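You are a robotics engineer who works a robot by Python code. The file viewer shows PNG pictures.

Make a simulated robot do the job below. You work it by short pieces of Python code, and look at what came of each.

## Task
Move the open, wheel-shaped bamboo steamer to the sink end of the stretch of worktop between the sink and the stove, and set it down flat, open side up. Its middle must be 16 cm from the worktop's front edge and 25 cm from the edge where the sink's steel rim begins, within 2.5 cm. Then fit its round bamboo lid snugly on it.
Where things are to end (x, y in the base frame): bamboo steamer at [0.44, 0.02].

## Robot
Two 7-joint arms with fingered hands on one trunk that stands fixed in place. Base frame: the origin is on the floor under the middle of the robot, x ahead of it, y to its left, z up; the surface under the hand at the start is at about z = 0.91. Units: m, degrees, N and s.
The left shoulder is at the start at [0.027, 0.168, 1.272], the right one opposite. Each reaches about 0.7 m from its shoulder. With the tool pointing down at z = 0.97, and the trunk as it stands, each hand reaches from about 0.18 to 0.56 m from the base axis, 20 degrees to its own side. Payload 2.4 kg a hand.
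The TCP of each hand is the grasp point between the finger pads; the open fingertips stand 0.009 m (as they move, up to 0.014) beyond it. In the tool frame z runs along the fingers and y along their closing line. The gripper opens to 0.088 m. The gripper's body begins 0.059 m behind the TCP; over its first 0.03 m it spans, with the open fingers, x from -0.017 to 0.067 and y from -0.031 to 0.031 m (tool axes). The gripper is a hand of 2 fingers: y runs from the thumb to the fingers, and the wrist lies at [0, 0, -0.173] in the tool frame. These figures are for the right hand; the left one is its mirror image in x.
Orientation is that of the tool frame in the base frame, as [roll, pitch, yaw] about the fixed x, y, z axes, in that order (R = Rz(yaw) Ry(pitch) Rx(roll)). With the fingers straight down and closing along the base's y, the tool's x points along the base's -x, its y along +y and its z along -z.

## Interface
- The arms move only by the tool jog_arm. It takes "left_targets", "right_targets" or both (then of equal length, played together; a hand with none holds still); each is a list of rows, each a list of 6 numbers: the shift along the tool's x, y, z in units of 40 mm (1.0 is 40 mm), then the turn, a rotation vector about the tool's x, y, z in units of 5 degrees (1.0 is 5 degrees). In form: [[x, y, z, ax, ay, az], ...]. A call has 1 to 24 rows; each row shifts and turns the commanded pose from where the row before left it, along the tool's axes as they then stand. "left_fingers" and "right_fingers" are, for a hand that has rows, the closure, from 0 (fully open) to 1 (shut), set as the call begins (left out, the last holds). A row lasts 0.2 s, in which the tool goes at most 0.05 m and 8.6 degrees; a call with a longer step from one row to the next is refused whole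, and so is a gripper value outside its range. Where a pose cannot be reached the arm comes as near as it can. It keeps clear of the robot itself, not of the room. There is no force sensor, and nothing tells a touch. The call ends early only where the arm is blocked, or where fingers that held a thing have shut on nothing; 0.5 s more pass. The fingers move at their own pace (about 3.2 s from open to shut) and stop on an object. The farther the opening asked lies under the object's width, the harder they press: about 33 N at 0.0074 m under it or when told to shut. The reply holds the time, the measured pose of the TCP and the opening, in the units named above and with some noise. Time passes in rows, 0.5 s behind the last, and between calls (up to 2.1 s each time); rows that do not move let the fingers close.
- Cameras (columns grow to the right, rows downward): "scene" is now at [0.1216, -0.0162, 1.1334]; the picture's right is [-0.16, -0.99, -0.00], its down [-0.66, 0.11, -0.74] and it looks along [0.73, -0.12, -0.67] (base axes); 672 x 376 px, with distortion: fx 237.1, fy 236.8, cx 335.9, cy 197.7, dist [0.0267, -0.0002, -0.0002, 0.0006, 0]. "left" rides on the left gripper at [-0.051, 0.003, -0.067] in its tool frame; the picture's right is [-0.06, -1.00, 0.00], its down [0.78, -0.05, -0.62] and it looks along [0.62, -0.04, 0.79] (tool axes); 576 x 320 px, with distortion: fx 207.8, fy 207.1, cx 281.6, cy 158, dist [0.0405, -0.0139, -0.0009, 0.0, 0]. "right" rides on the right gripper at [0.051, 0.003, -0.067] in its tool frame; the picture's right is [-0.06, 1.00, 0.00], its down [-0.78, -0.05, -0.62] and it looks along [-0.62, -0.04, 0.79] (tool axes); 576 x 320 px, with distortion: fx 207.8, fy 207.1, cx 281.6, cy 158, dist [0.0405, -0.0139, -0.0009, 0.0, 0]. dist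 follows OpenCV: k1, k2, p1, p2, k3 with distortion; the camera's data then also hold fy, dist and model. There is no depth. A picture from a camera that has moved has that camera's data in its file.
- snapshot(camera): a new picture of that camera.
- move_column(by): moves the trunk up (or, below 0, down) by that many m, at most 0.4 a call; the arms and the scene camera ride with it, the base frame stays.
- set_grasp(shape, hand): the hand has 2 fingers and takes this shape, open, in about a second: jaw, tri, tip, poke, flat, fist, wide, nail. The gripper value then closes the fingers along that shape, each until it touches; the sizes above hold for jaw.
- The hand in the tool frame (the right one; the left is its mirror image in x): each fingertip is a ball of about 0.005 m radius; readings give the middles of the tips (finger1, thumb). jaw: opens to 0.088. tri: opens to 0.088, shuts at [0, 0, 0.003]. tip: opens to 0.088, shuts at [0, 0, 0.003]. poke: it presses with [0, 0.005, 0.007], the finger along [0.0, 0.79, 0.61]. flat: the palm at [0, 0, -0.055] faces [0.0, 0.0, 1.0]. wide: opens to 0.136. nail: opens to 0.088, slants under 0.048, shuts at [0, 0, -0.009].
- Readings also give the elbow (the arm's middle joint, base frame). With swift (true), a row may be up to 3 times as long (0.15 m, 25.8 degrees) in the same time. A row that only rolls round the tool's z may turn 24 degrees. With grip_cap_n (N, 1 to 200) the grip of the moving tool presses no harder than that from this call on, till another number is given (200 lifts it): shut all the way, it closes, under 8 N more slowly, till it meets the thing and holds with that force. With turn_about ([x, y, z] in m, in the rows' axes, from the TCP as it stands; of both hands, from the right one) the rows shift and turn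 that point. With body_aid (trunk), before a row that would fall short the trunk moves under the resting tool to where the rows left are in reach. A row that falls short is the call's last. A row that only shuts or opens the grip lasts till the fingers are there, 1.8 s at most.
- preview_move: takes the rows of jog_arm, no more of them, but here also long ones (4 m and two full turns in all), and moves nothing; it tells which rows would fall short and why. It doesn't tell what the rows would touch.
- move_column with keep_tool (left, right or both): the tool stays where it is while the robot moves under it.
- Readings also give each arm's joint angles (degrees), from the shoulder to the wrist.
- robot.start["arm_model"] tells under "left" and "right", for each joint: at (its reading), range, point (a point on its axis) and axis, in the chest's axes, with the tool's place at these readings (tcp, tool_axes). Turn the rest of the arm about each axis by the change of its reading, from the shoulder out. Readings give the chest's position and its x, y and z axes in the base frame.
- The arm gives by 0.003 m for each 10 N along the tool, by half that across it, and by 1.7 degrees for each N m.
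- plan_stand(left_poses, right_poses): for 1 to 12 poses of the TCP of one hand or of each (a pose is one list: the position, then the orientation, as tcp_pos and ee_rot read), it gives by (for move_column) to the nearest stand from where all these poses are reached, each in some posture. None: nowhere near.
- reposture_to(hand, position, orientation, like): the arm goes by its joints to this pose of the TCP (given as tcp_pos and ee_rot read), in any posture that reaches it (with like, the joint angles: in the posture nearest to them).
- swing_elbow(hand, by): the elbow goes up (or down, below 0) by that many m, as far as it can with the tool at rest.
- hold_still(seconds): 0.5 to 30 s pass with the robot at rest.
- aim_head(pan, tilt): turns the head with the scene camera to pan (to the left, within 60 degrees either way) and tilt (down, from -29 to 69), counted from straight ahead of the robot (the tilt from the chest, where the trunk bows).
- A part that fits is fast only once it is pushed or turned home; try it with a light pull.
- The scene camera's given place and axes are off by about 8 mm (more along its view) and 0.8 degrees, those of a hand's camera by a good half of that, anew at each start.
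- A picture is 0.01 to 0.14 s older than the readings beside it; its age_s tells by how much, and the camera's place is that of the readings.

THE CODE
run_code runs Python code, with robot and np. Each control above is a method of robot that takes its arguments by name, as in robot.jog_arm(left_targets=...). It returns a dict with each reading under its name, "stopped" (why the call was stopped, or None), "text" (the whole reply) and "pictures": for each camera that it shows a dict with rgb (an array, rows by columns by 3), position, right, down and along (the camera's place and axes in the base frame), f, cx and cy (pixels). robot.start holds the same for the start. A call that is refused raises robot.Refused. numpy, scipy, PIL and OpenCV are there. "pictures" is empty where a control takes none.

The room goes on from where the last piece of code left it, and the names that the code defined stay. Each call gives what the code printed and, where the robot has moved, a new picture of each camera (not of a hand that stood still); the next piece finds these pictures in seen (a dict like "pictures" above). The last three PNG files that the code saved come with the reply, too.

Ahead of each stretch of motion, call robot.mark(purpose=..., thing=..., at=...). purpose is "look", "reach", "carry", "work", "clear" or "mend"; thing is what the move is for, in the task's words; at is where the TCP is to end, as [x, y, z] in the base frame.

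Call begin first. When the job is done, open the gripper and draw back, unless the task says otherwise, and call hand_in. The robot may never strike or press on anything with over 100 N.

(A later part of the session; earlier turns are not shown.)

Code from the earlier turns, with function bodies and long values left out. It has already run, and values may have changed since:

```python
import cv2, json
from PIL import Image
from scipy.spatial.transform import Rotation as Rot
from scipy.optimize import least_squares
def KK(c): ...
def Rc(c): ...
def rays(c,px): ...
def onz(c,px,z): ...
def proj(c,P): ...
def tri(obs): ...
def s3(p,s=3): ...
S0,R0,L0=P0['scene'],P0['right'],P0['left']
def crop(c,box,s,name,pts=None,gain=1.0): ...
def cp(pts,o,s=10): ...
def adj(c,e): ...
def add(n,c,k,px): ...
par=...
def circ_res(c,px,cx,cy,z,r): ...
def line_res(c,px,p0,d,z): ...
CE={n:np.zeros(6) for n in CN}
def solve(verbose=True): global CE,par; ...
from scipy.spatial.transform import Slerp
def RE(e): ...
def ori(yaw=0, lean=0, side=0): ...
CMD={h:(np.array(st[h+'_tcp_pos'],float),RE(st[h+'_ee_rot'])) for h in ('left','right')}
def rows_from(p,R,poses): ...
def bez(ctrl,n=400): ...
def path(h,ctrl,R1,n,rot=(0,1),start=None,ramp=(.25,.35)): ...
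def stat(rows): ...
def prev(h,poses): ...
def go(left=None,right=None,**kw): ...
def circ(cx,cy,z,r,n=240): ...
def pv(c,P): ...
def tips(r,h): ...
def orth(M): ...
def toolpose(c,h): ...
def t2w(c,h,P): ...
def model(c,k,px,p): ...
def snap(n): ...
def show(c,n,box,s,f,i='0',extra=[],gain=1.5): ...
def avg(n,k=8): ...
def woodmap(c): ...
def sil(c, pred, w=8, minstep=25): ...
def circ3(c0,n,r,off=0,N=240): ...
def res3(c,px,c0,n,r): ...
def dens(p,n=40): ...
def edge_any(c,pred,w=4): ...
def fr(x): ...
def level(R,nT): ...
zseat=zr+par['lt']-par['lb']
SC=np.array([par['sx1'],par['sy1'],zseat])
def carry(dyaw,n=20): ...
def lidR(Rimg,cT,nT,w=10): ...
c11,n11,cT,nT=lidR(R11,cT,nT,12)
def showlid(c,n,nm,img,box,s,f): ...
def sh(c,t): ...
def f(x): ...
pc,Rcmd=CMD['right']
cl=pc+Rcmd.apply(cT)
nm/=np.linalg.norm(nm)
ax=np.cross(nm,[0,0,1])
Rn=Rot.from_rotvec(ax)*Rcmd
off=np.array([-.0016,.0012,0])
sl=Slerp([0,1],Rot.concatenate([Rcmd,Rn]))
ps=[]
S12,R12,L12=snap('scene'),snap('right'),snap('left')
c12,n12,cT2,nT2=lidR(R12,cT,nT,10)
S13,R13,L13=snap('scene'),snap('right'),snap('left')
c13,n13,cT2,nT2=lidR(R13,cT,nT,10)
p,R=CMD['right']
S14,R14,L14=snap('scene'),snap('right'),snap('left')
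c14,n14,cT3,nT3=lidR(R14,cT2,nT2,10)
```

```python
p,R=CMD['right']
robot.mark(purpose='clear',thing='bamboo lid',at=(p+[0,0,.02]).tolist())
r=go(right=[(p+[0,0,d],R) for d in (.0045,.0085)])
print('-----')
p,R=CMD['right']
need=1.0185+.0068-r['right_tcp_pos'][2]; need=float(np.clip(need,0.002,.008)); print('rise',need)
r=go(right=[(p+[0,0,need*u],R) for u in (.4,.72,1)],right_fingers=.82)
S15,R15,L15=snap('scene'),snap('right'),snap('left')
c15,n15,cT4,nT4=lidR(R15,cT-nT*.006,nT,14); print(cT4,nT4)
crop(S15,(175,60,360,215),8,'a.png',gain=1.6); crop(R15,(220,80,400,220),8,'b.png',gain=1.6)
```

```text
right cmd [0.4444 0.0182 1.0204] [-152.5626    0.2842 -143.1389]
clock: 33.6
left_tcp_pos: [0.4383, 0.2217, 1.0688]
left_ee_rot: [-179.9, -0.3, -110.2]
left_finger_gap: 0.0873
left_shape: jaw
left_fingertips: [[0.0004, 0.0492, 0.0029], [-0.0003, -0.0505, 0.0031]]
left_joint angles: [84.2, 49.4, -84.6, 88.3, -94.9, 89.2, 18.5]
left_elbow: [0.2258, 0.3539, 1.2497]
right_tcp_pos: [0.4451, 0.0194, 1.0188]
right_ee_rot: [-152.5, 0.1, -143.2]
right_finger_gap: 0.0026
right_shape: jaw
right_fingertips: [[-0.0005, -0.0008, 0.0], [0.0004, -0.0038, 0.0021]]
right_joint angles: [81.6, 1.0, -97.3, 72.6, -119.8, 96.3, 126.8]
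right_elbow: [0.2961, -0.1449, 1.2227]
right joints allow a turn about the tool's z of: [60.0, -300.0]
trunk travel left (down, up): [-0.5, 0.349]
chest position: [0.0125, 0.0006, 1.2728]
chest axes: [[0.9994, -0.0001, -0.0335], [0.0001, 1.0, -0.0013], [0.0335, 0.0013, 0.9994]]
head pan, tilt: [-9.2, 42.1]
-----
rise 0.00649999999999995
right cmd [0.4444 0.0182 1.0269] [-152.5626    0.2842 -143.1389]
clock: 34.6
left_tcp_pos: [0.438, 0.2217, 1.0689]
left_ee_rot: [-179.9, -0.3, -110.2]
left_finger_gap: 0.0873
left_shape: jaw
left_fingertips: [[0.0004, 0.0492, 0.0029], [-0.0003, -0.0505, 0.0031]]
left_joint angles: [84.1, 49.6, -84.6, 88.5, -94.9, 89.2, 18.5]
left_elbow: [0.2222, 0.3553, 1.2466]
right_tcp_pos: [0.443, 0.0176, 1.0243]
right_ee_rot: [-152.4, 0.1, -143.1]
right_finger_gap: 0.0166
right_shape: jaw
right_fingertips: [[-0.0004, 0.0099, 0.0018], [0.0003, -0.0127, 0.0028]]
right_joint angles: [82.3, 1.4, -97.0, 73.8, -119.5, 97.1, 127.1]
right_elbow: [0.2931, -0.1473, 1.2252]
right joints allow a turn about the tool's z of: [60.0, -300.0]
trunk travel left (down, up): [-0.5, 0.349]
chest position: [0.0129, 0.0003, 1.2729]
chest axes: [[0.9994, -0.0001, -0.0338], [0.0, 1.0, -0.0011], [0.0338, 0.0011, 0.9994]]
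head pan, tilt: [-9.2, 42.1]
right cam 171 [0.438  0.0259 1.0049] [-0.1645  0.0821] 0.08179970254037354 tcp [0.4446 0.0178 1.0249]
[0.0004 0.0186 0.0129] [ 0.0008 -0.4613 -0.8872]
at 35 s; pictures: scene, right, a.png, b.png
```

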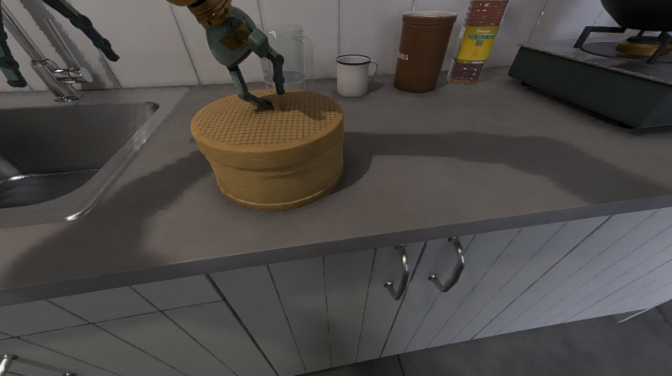

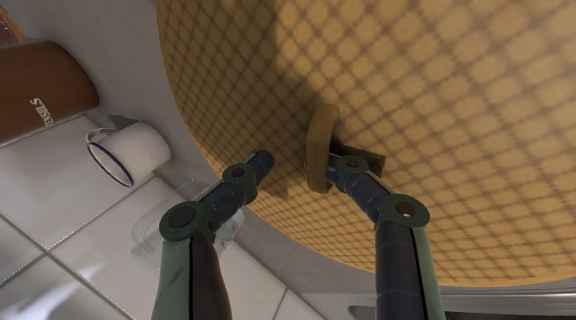

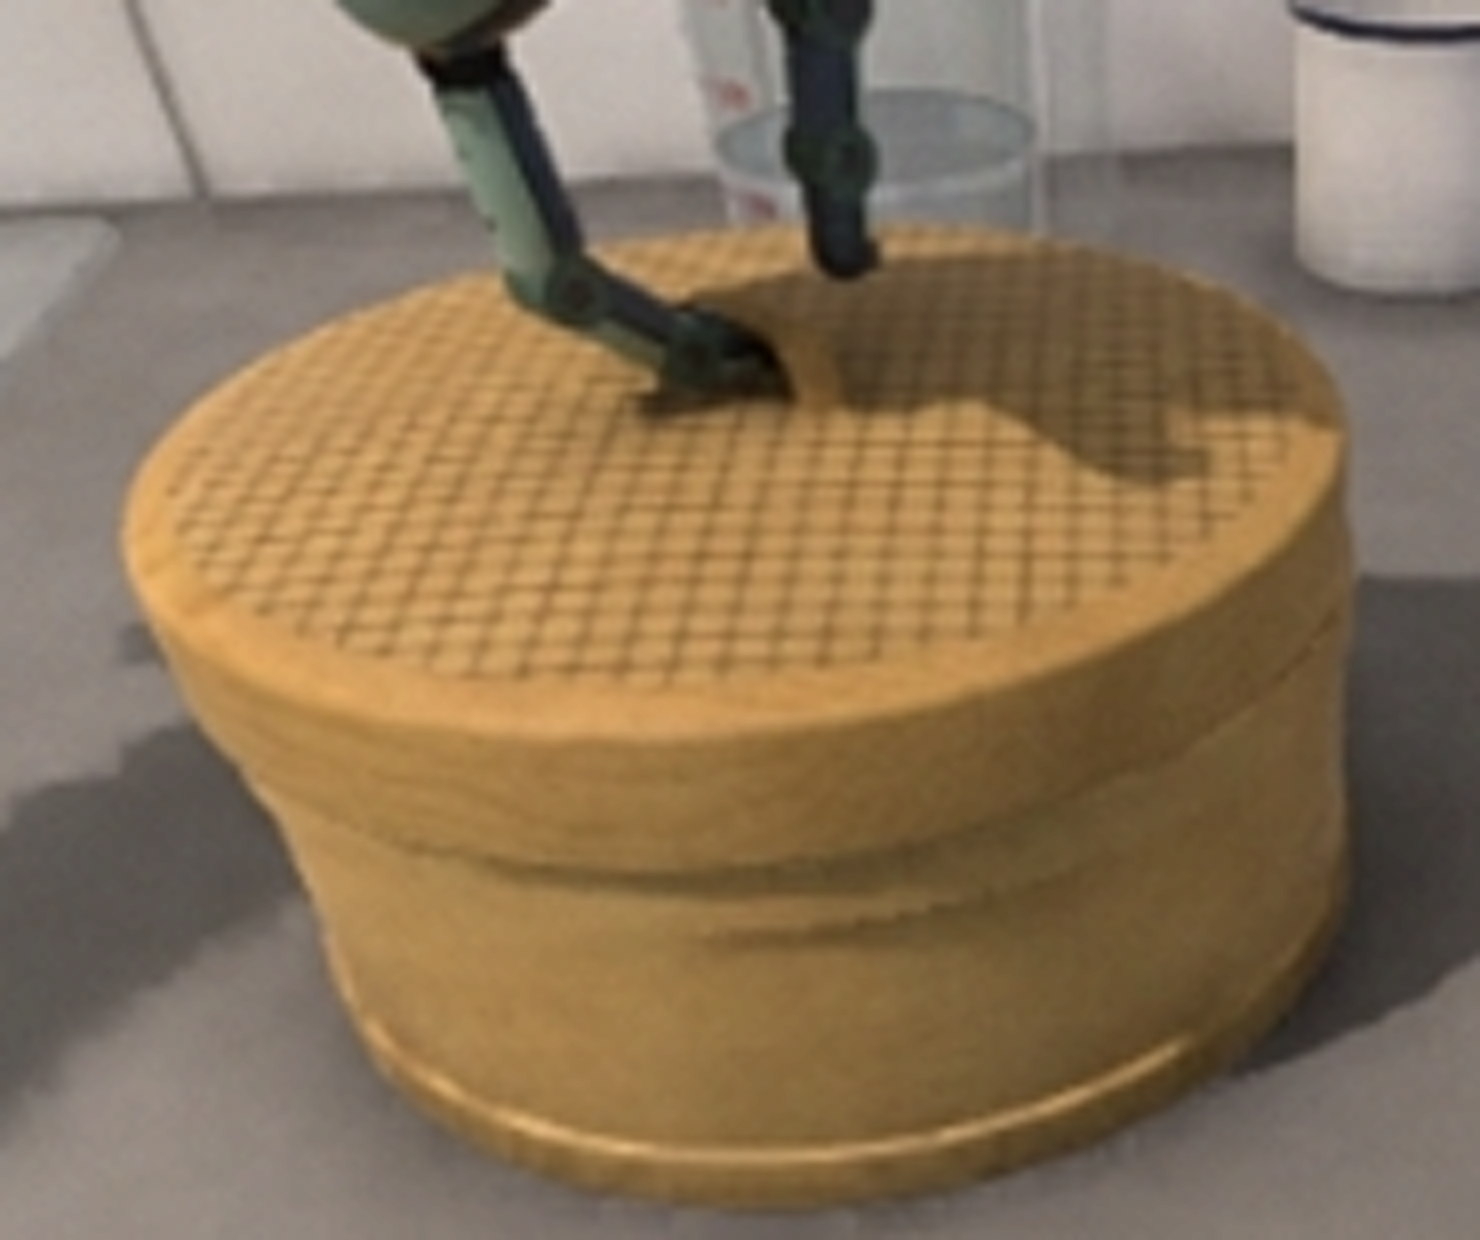

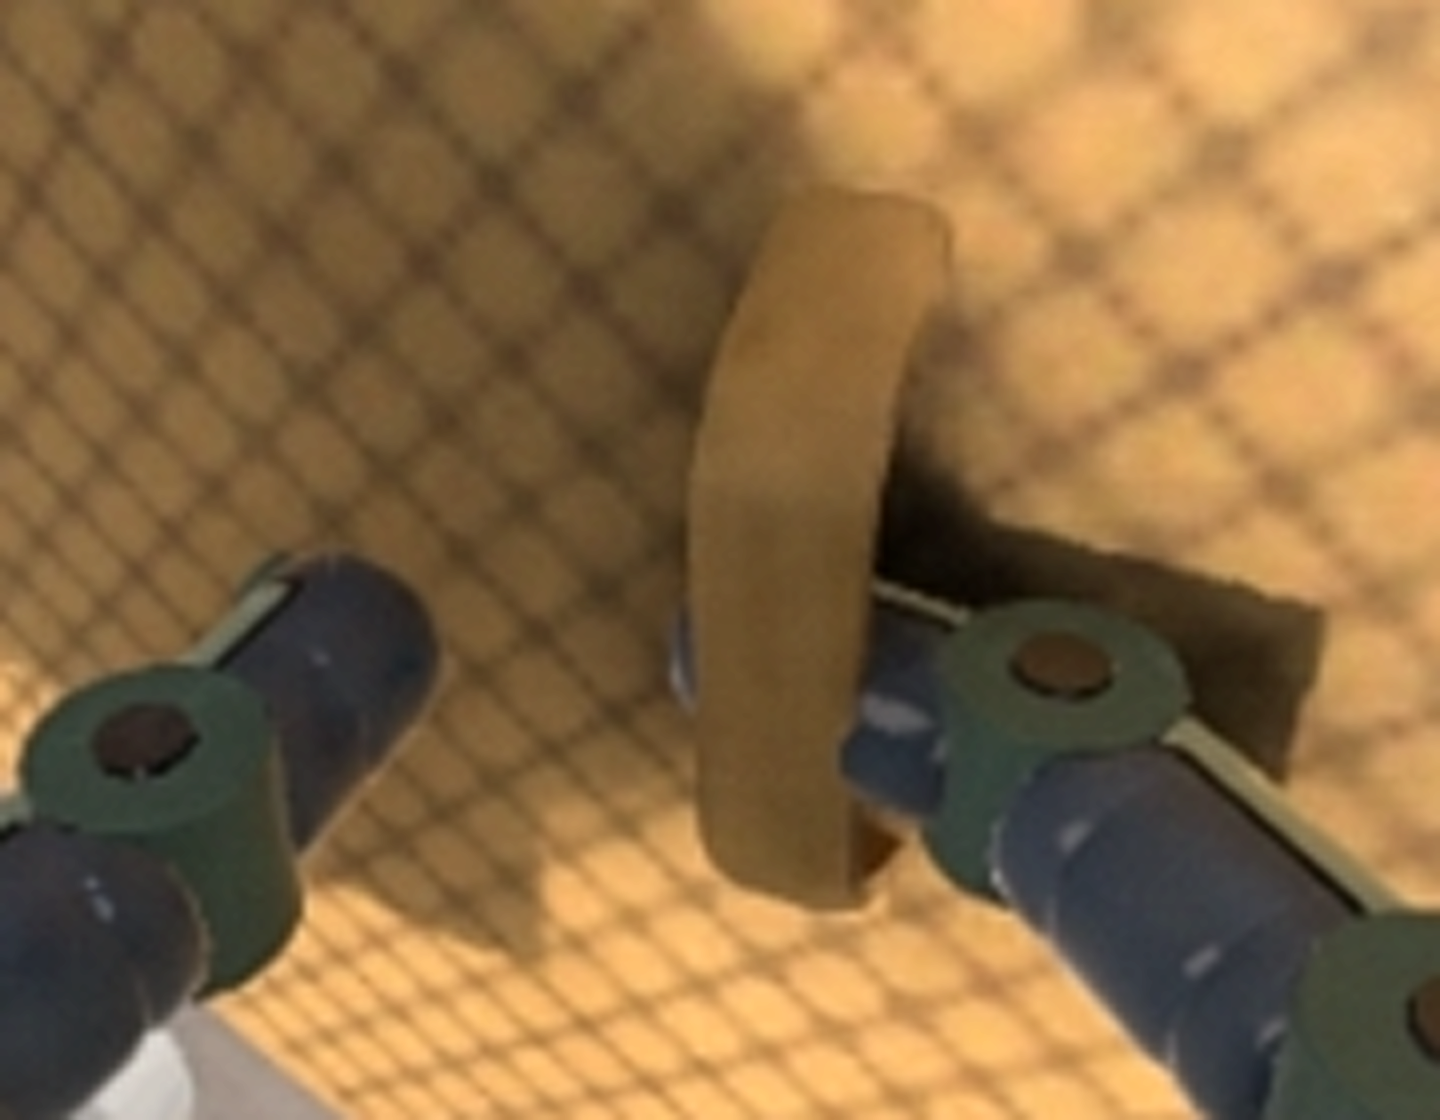

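```python
Sa15=adj(S15,CE['scene'])
def fitc(c,px,z,r): 
    s=least_squares(lambda x:circ_res(c,px,x[0],x[1],z,r),SC[:2],x_scale=.01,loss='cauchy',f_scale=.5); return s.x
def both(S):
    Sa=adj(S,CE['scene']); a=np.radians(np.linspace(115,255,60)); b=np.radians(np.linspace(-95,100,90)); cb=SC[:2].copy(); cl=SC[:2].copy()
    for w in (8,4):
        pb=sil(S,proj(Sa,np.c_[cb[0]+par['rb']*np.cos(a),cb[1]+par['rb']*np.sin(a),np.full(60,par['zt'])]),w=w,minstep=10); cb=fitc(Sa,pb,par['zt'],par['rb'])
        pt=sil(S,proj(Sa,np.c_[cl[0]+.0997*np.cos(b),cl[1]+.0997*np.sin(b),np.full(90,1.0035)]),w=w,minstep=15); cl=fitc(Sa,pt,1.0035,.0997)
    return cb,cl,cl-cb
for S in (S13,S14,S15): print(*both(S))
CMD['left']=(np.array([.4388,.2217,1.069]),CMD['left'][1])
RP=ori(90,45); print(RP.apply([0,0,-1]))
tL=np.array([.436,.104,1.0135])
pl=path('left',[[.438,.15,1.07],tL+[0,.005,.04],tL+[0,0,.004]],RP,11,rot=(0,.95))
pl+=[(tL-[0,0,.001],RP),(tL-[0,0,.0055],RP)]
prev('left',pl);
```

```text
[0.4421 0.021 ] [0.4453 0.0207] [ 0.0031 -0.0003]
[0.4421 0.0213] [0.4448 0.021 ] [ 0.0027 -0.0003]
[0.4405 0.0223] [0.4426 0.0248] [0.0021 0.0025]
[0.     0.7071 0.7071]
(13, np.float64(0.0181), np.float64(6.69))
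every row is in reach
left fingertips at the last pose, as now bent (base frame): [[0.387, 0.1, 1.006], [0.486, 0.1, 1.006]]
at 35 s; pictures: scene
```

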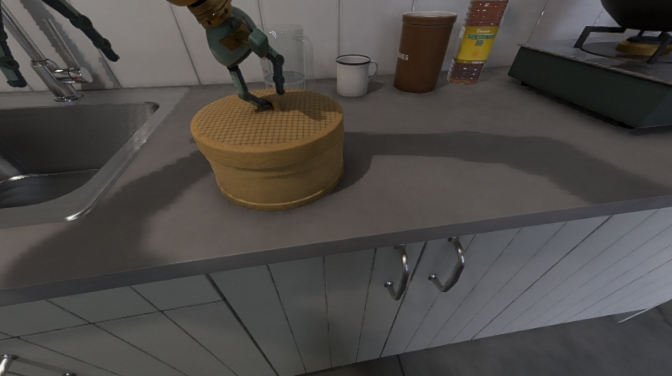

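```python
tL=np.array([.436,.102,1.0135])
pl=path('left',[[.438,.15,1.07],tL+[0,.005,.04],tL+[0,0,.004]],RP,11,rot=(0,.95))
pl+=[(tL-[0,0,.001],RP),(tL-[0,0,.0055],RP)]
p,R=CMD['right']; pr=[(p+np.array([.0006,-.0013,-.0003])*min(1,(i+1)/6),R) for i in range(len(pl))]
t=robot.preview_move(left_targets=rows_from(*CMD['left'],pl),right_targets=rows_from(*CMD['right'],pr))['text']; assert 'every row' in t,t
robot.mark(purpose='mend',thing='bamboo lid',at=tL.tolist())
r=go(left=pl,right=pr,left_fingers=.65)
S16,R16,L16=snap('scene'),snap('right'),snap('left')
c16,n16,cT5,nT5=lidR(R16,cT4,nT4,10); print(cT5,nT5); print(*both(S16))
crop(S16,(110,40,360,215),6,'a.png',gain=1.6)
```

```text
left cmd [0.436 0.102 1.008] [-180.  -45.  -90.]
right cmd [0.445  0.0169 1.0266] [-152.5626    0.2842 -143.1389]
clock: 37.7
left_tcp_pos: [0.4362, 0.1002, 1.0161]
left_ee_rot: [-179.9, -45.5, -90.2]
left_finger_gap: 0.0321
left_shape: jaw
left_fingertips: [[0.0001, 0.02, 0.0025], [-0.0008, -0.0214, 0.0028]]
left_joint angles: [62.6, 44.6, -72.4, 80.3, -67.1, 61.6, 19.9]
left_elbow: [0.215, 0.3387, 1.1779]
right_tcp_pos: [0.4431, 0.0182, 1.0265]
right_ee_rot: [-152.3, 0.2, -143.0]
right_finger_gap: 0.0156
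right_shape: jaw
right_fingertips: [[0.0005, 0.0133, 0.003], [-0.0002, -0.0138, 0.0028]]
right_joint angles: [82.3, 1.0, -96.9, 72.6, -119.4, 96.8, 126.4]
right_elbow: [0.2935, -0.1435, 1.2239]
left joints allow a turn about the tool's z of: [190.0, -160.0]
right joints allow a turn about the tool's z of: [70.0, -300.0]
trunk travel left (down, up): [-0.5, 0.349]
chest position: [0.0087, 0.0004, 1.2731]
chest axes: [[0.9995, 0.0, -0.0307], [0.0, 1.0, -0.0009], [0.0307, 0.0009, 0.9995]]
head pan, tilt: [-9.2, 42.1]
right cam 159 [0.4359 0.0279 1.004 ] [-0.4765  0.281 ] 0.08899663010543395 tcp [0.4445 0.0182 1.0265]
[0.0011 0.0219 0.0139] [ 0.0017 -0.4575 -0.8892]
[0.4392 0.0243] [0.4406 0.0263] [0.0014 0.002 ]
at 38 s; pictures: scene, left, a.png
```

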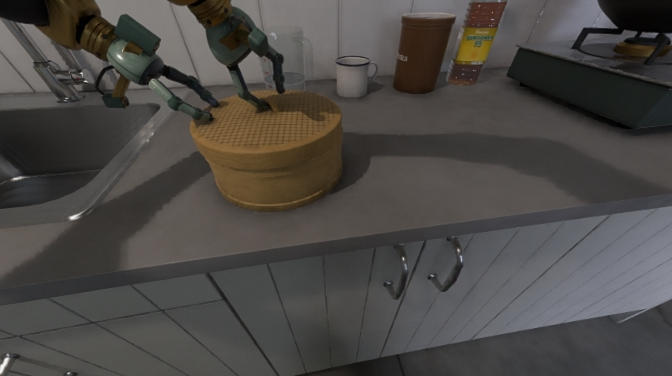

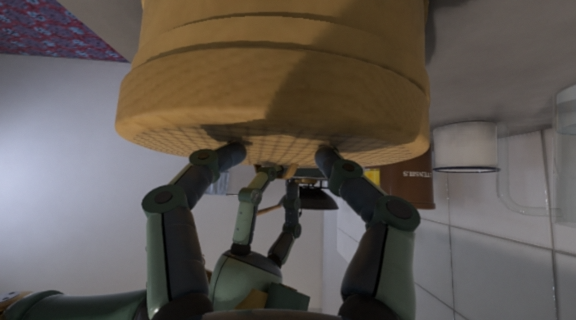

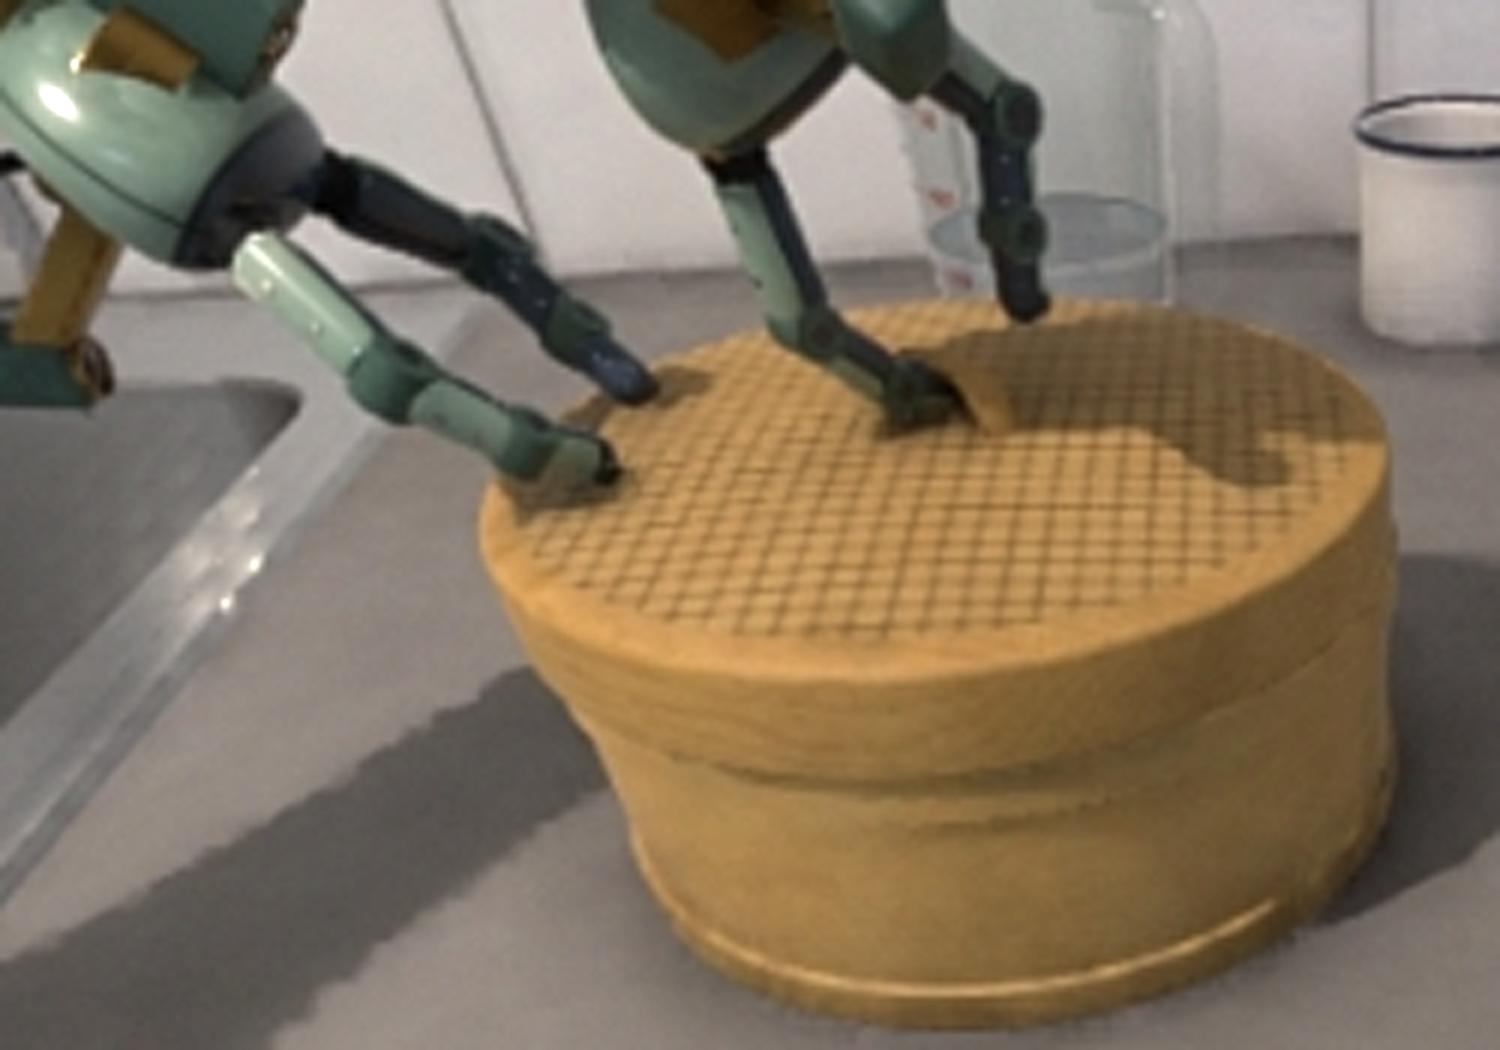

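```python
p,R=CMD['right']; e=R.apply([0,1,0]); e[2]=0; e/=np.linalg.norm(e); print(e)
pr=[(p+e*d,R) for d in (.003,.007,.011,.0145,.017)]
assert 'every row' in prev('right',pr)['text']
robot.mark(purpose='mend',thing='bamboo lid',at=pr[-1][0].tolist())
r=go(right=pr)
S17,R17,L17=snap('scene'),snap('right'),snap('left')
c17,n17,cT6,nT6=lidR(R17,cT5-R.inv().apply(e*.016),nT5,16); print(cT6,nT6); print(*both(S17))
crop(S17,(110,40,360,215),6,'a.png',gain=1.6); crop(R17,(200,80,400,220),7,'b.png',gain=1.6)
```

```text
[-0.5978  0.8016  0.    ]
(5, np.float64(0.004), np.float64(0.0))
every row is in reach
right fingertips at the last pose, as now bent (base frame): [[0.428, 0.039, 1.015], [0.442, 0.02, 1.028]]
right cmd [0.4348 0.0306 1.0266] [-152.5626    0.2842 -143.1389]
clock: 39.1
left_tcp_pos: [0.4364, 0.1007, 1.0166]
left_ee_rot: [179.9, -45.5, -90.2]
left_finger_gap: 0.0297
left_shape: jaw
left_fingertips: [[0.0001, 0.02, 0.0025], [-0.0008, -0.0214, 0.0028]]
left_joint angles: [62.7, 44.5, -72.3, 79.9, -66.9, 62.0, 19.6]
left_elbow: [0.2167, 0.3372, 1.179]
right_tcp_pos: [0.4324, 0.0289, 1.0269]
right_ee_rot: [-152.2, 0.2, -143.2]
right_finger_gap: 0.016
right_shape: jaw
right_fingertips: [[0.0005, 0.0133, 0.003], [-0.0002, -0.0138, 0.0028]]
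right_joint angles: [82.0, -0.5, -96.8, 73.3, -119.3, 98.0, 128.4]
right_elbow: [0.295, -0.1365, 1.2248]
right joints allow a turn about the tool's z of: [60.0, -300.0]
trunk travel left (down, up): [-0.5, 0.349]
chest position: [0.0083, -0.0001, 1.273]
chest axes: [[0.9995, 0.0, -0.0305], [0.0, 1.0, -0.0006], [0.0305, 0.0006, 0.9995]]
head pan, tilt: [-9.2, 42.1]
right cam 166 [0.4353 0.0282 1.0049] [-0.6623  0.1011] 0.08669487115379927 tcp [0.4337 0.0297 1.0277]
[-0.0003  0.0087  0.0212] [ 0.0045 -0.4579 -0.889 ]
[0.4391 0.0244] [0.4405 0.0263] [0.0014 0.0018]
at 39 s; pictures: scene, right, a.png, b.png
```

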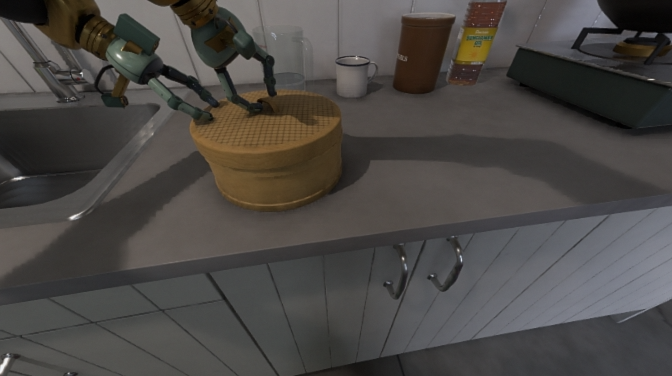

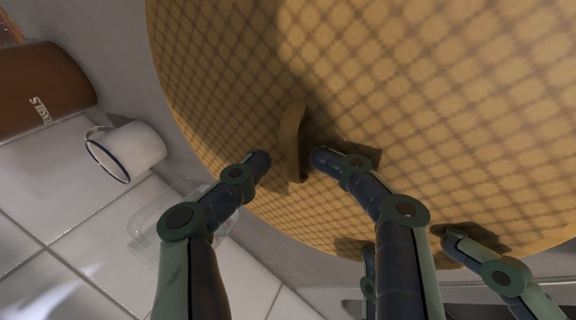

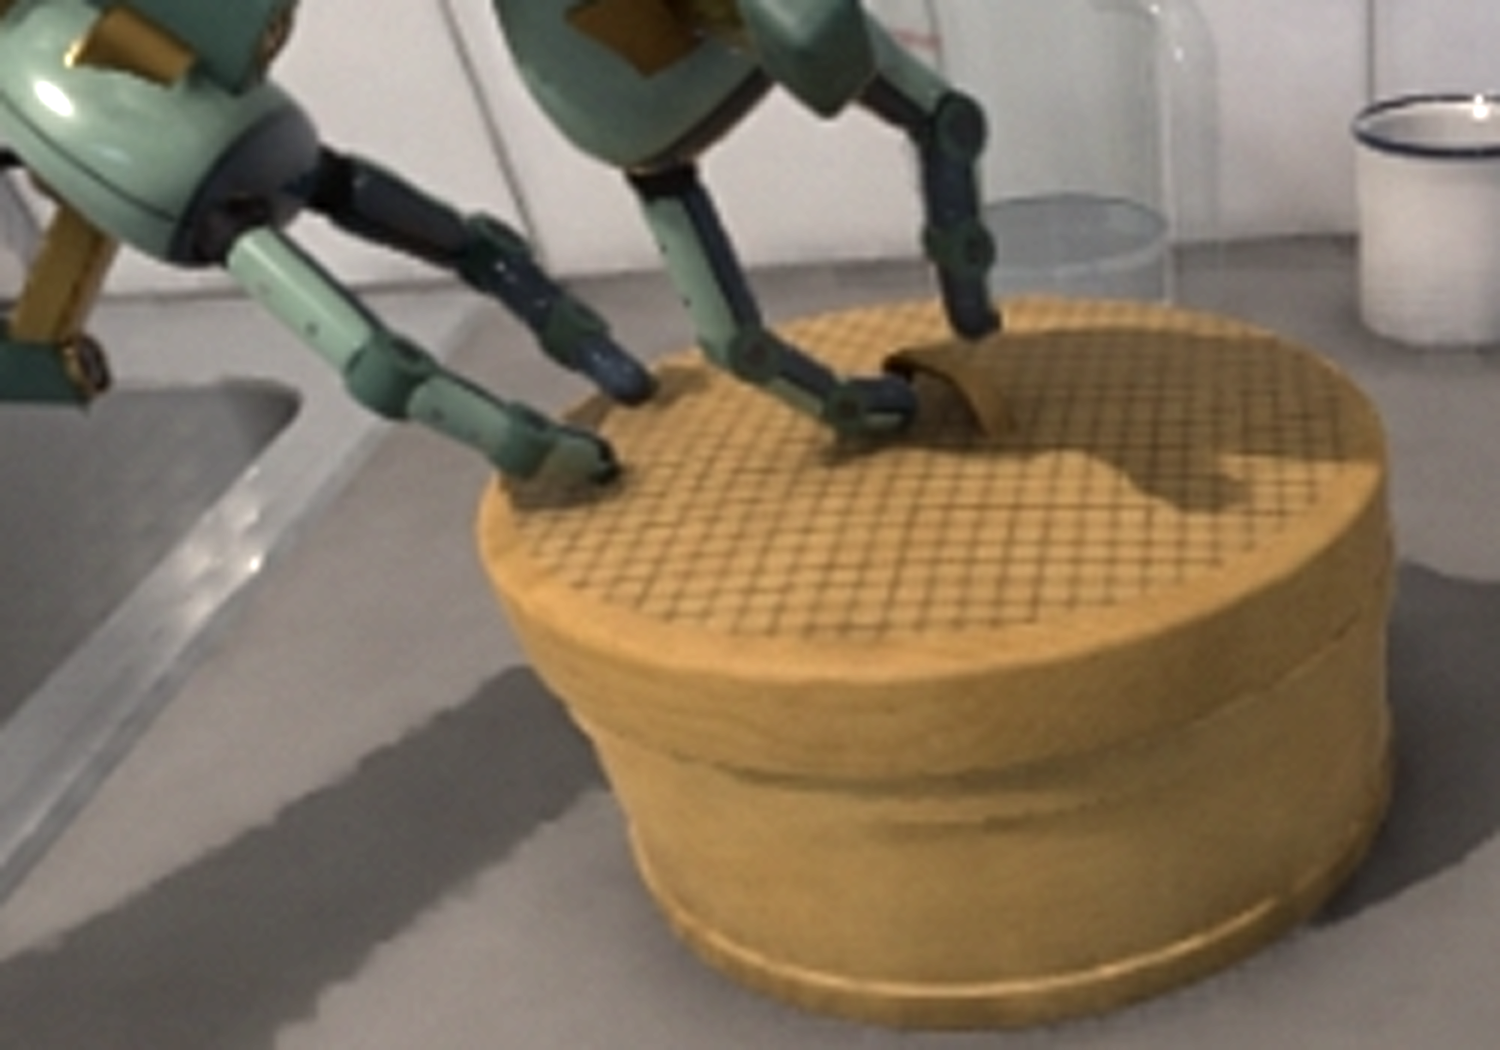

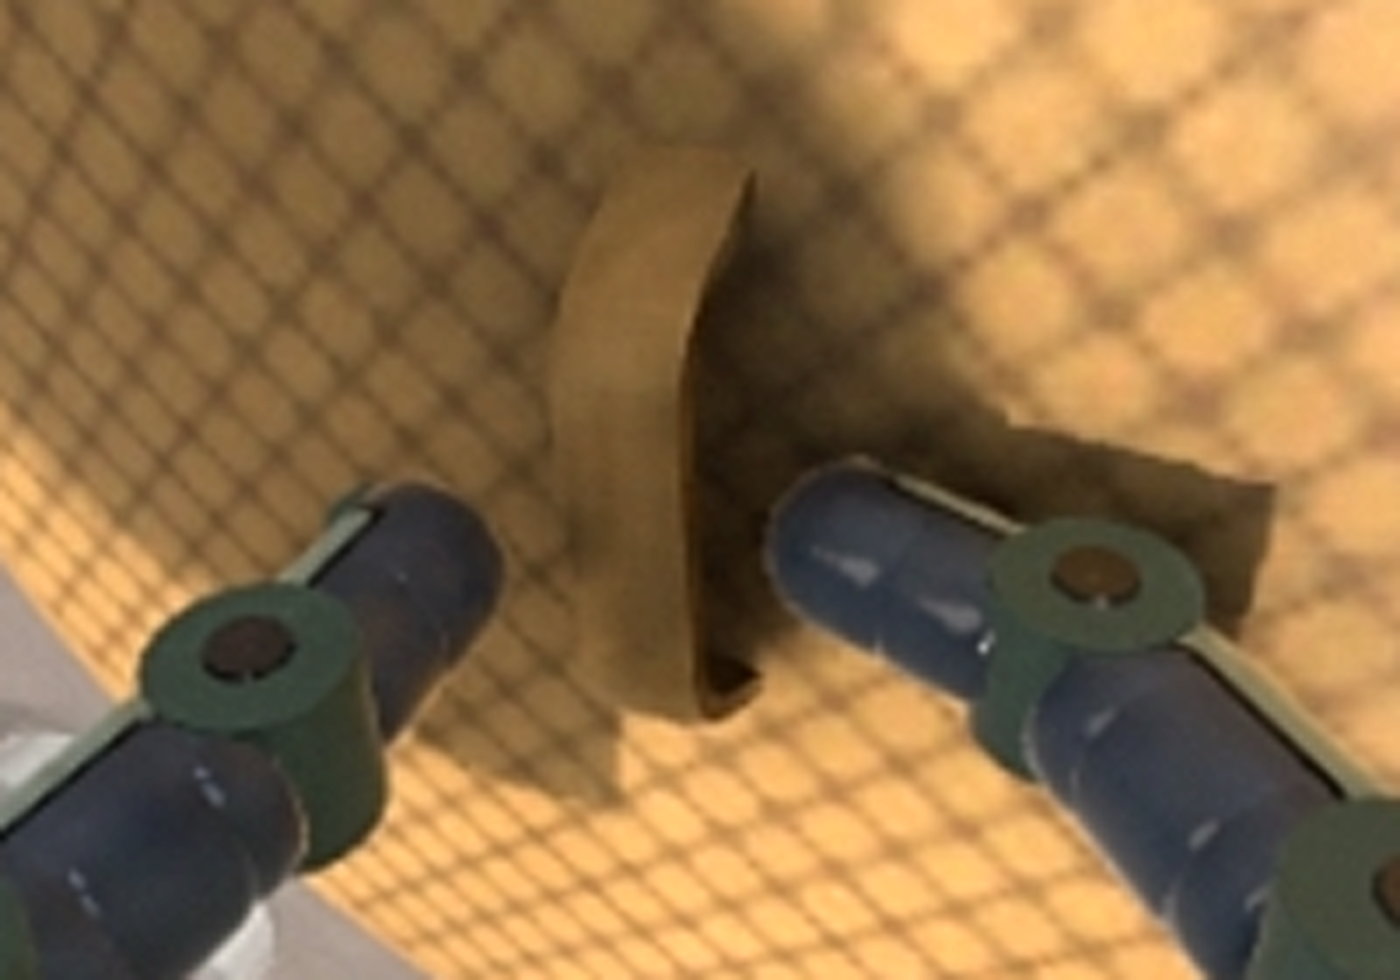

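```python
p,R=CMD['right']; q,Q=CMD['left']
endR=np.array([.38,-.16,1.13]); endL=np.array([.42,.19,1.10])
pr=path('right',[p+e*.006+[0,0,.05],p+[0,0,.10],endR],ori(30),12,rot=(.2,1),ramp=(.2,.35))
q1=q+[.001,-.0015,.005]
pl=[(q,Q),(q+[.0005,-.0008,.002],Q),(q1,Q)]+path('left',[q1+[0,0,.04],q1+[0,.02,.07],endL],Q,9,start=(q1,Q))
print(stat(rows_from(*CMD['left'],pl)),stat(rows_from(*CMD['right'],pr))); print(np.array([x for x,_ in pr[:4]]))
t=robot.preview_move(left_targets=rows_from(*CMD['left'],pl),right_targets=rows_from(*CMD['right'],pr))['text']; assert 'every row' in t,t
robot.mark(purpose='clear',thing='bamboo lid',at=endR.tolist())
r=go(left=pl,right=pr,right_fingers=0)
S18,R18,L18=snap('scene'),snap('right'),snap('left')
print(*both(S18))
crop(S18,(175,70,360,220),8,'a.png',gain=1.6); crop(L18,(120,0,480,220),4,'b.png',gain=1.5)
Image.fromarray(cv2.resize(np.vstack([S0['rgb'],S18['rgb']]),None,fx=2,fy=2)).save('c.png')
```

```text
(12, np.float64(0.0219), np.float64(0.0)) (12, np.float64(0.0295), np.float64(4.04))
[[0.4344 0.0311 1.0327]
 [0.4333 0.0314 1.0511]
 [0.4306 0.0235 1.0791]
 [0.4252 0.0033 1.0995]]
left cmd [0.42 0.19 1.1 ] [-180.  -45.  -90.]
right cmd [ 0.38 -0.16  1.13] [ 180.    0. -150.]
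clock: 42.7
left_tcp_pos: [0.4199, 0.1886, 1.1009]
left_ee_rot: [179.8, -44.9, -90.2]
left_finger_gap: 0.0311
left_shape: jaw
left_fingertips: [[-0.0002, 0.0211, 0.0035], [-0.0008, -0.0214, 0.0028]]
left_joint angles: [68.6, 59.6, -66.7, 86.5, -59.8, 75.0, 19.0]
left_elbow: [0.1768, 0.3886, 1.2191]
right_tcp_pos: [0.3792, -0.1593, 1.1278]
right_ee_rot: [-179.9, -0.3, -150.1]
right_finger_gap: 0.0876
right_shape: jaw
right_fingertips: [[0.0006, 0.0488, 0.0043], [0.0001, -0.0506, 0.003]]
right_joint angles: [92.1, 49.7, -84.2, 108.1, -88.0, 95.8, 118.7]
right_elbow: [0.2236, -0.3549, 1.2756]
left joints allow a turn about the tool's z of: [190.0, -160.0]
right joints allow a turn about the tool's z of: [50.0, -290.0]
trunk travel left (down, up): [-0.5, 0.349]
chest position: [0.0121, 0.0007, 1.2728]
chest axes: [[0.9995, 0.0, -0.033], [0.0, 1.0, -0.0004], [0.033, 0.0004, 0.9995]]
head pan, tilt: [-9.1, 42.1]
[0.4392 0.024 ] [0.4405 0.0265] [0.0013 0.0025]
at 43 s; pictures: scene, right, left, a.png, b.png, c.png
```

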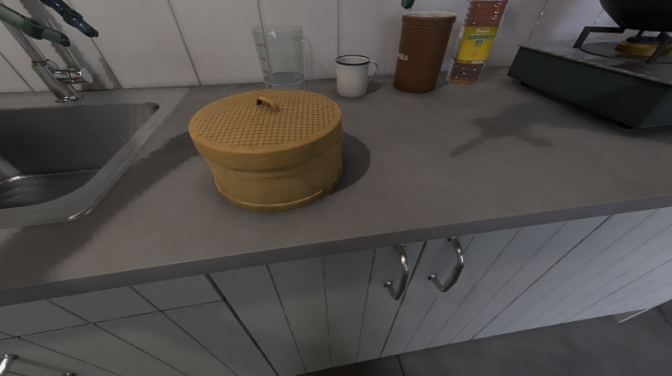

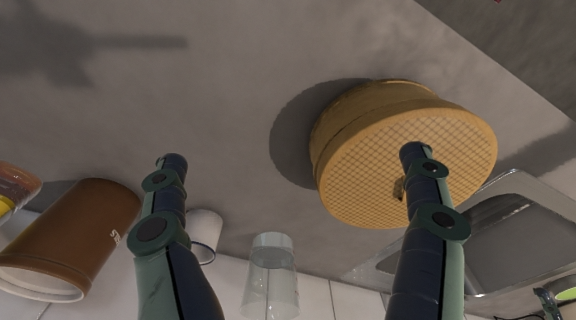

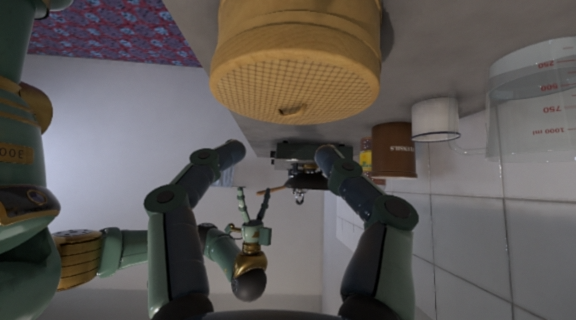

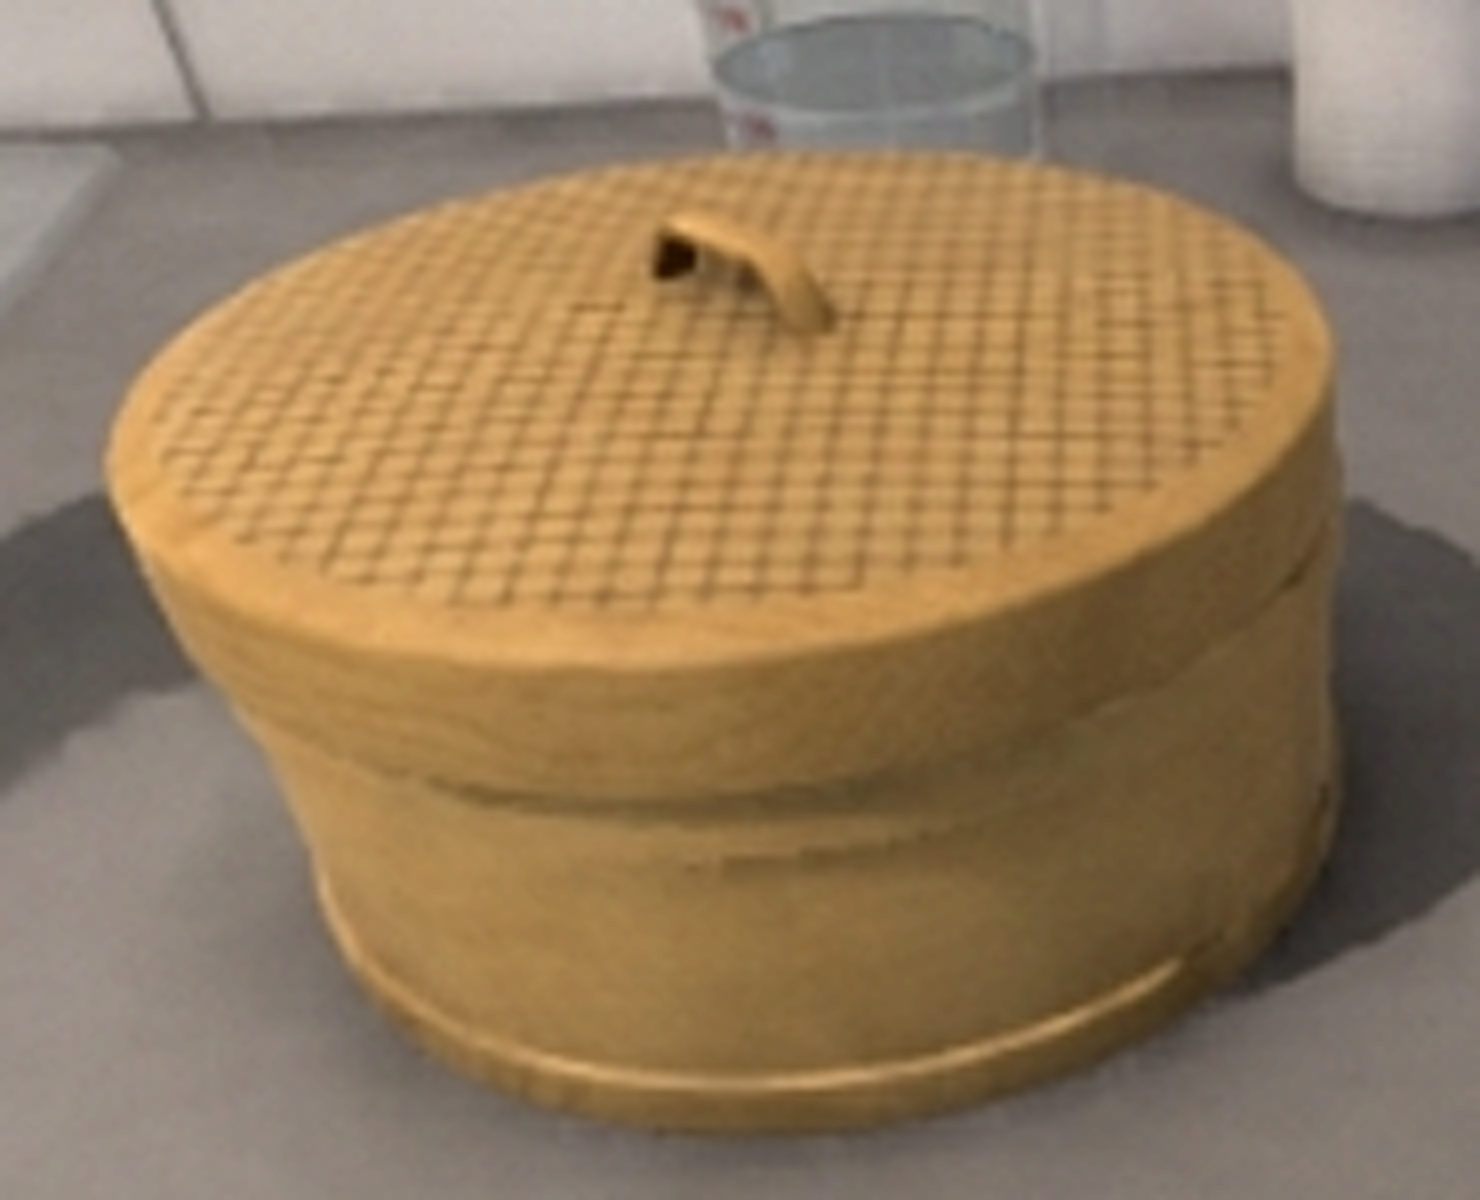

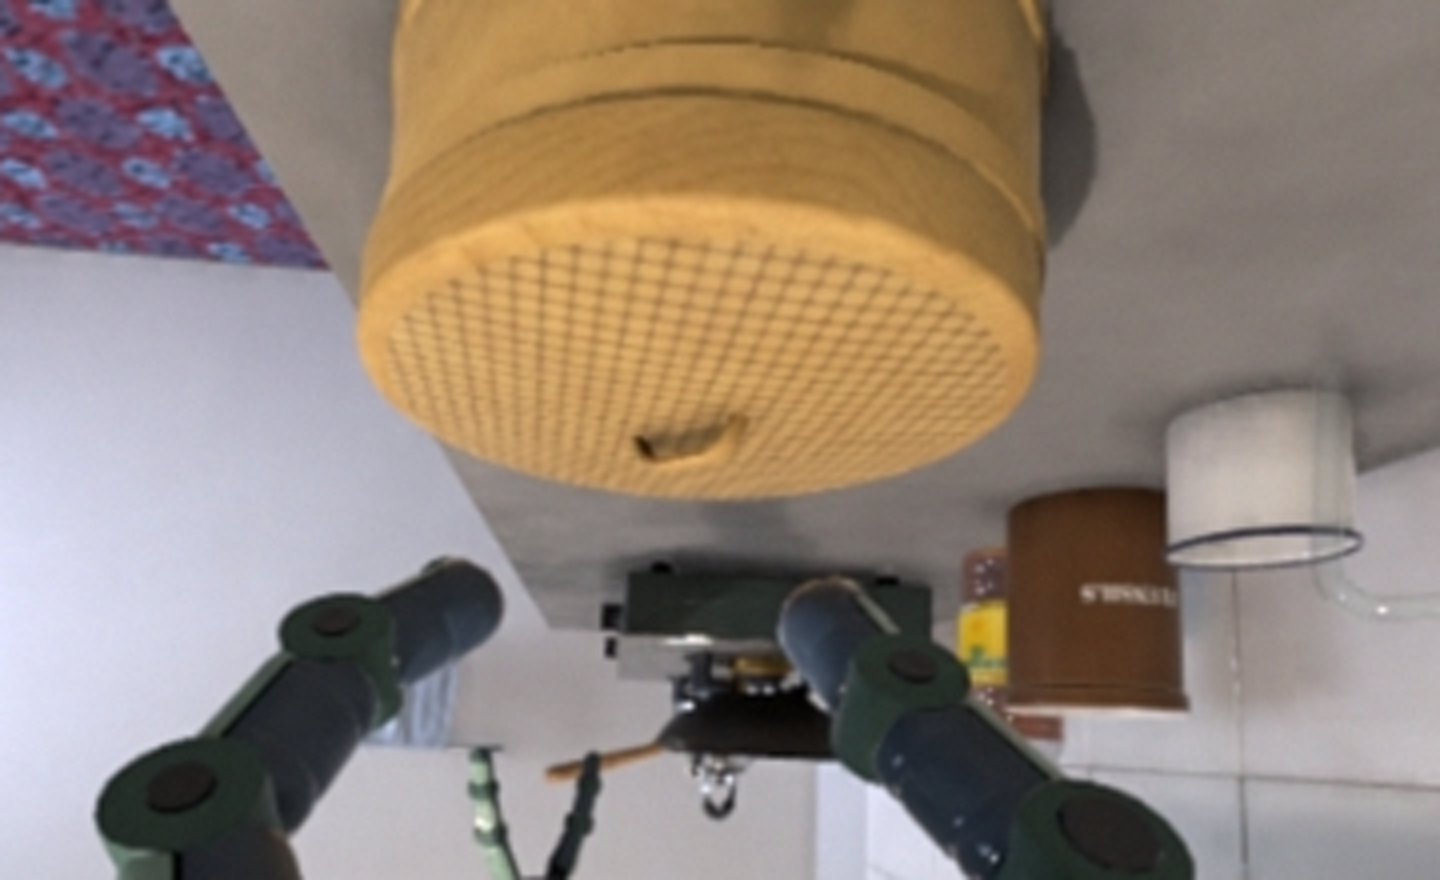

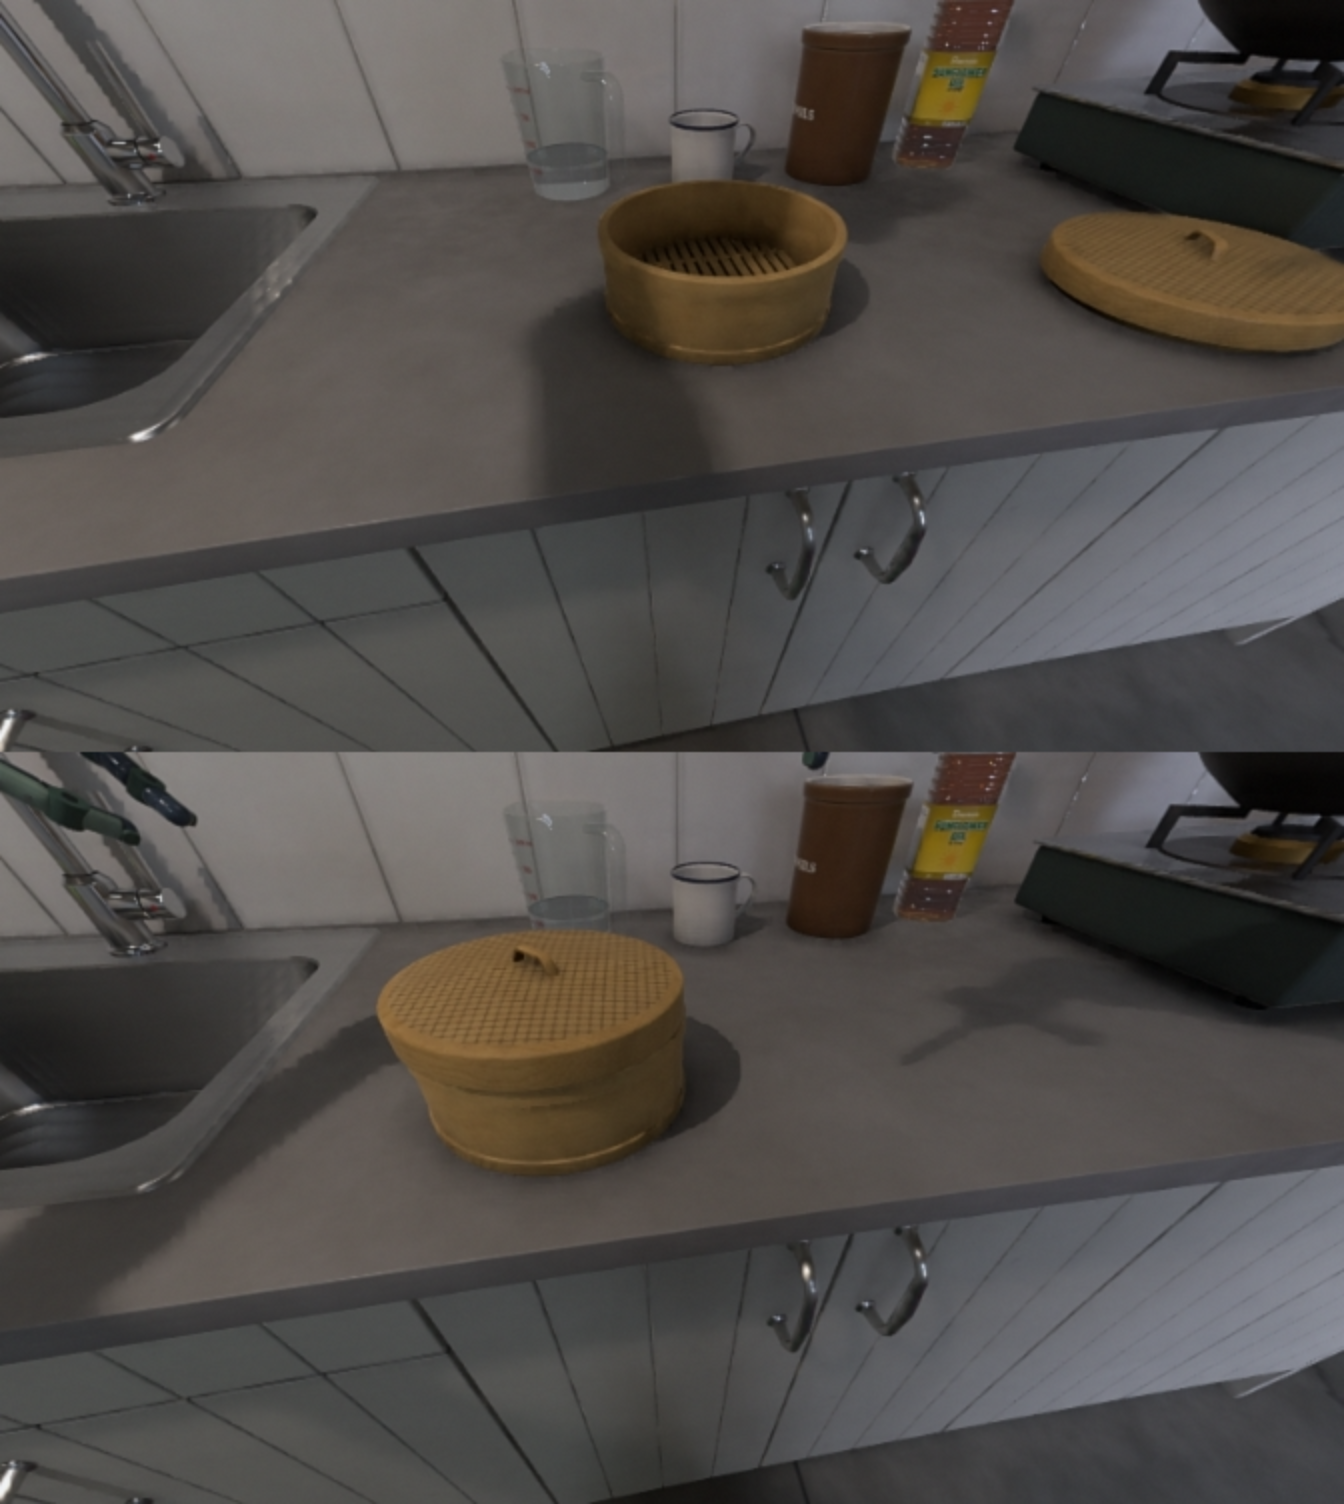

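```python
Ra18,La18,Sa18=adj(R18,CE['right']),adj(L18,CE['left']),adj(S18,CE['scene'])
c0=np.array([.436,.026,1.004])
pS=cp([(106,460),(140,375),(240,290),(380,220),(1230,222),(1310,290),(1336,355),(1290,450),(1150,555),(950,630),(750,663),(550,668),(380,650),(230,608),(140,545)],(175,70),8)
pL=cp([(358,340),(385,278),(480,228),(600,200),(700,195),(820,205),(940,243),(1020,300),(1038,355),(1000,410),(400,405)],(120,0),4)
a=np.radians(np.linspace(-5,150,70)); pRr=sil(R18,proj(Ra18,np.c_[c0[0]+.0997*np.cos(a),c0[1]+.0997*np.sin(a),np.full(70,c0[2])]),w=5)
s=least_squares(lambda x:np.concatenate([res3(c,p,x[:3],[x[3],x[4],1],.0997) for c,p in((Sa18,pS),(La18,pL),(Ra18,pRr[::2]))]),np.r_[c0,0,0],x_scale=.01,loss='soft_l1',f_scale=.5)
print(s.x[:3],np.degrees(s.x[3:]),'seat z',zseat,np.std(s.fun))
crop(R18,(295,70,505,240),7,'a.png',gain=1.7)
```

```text
[0.4364 0.0271 1.0044] [-0.435  -0.4683] seat z 1.0030365312025902 0.7252228916910377
at 43 s; pictures: a.png
```

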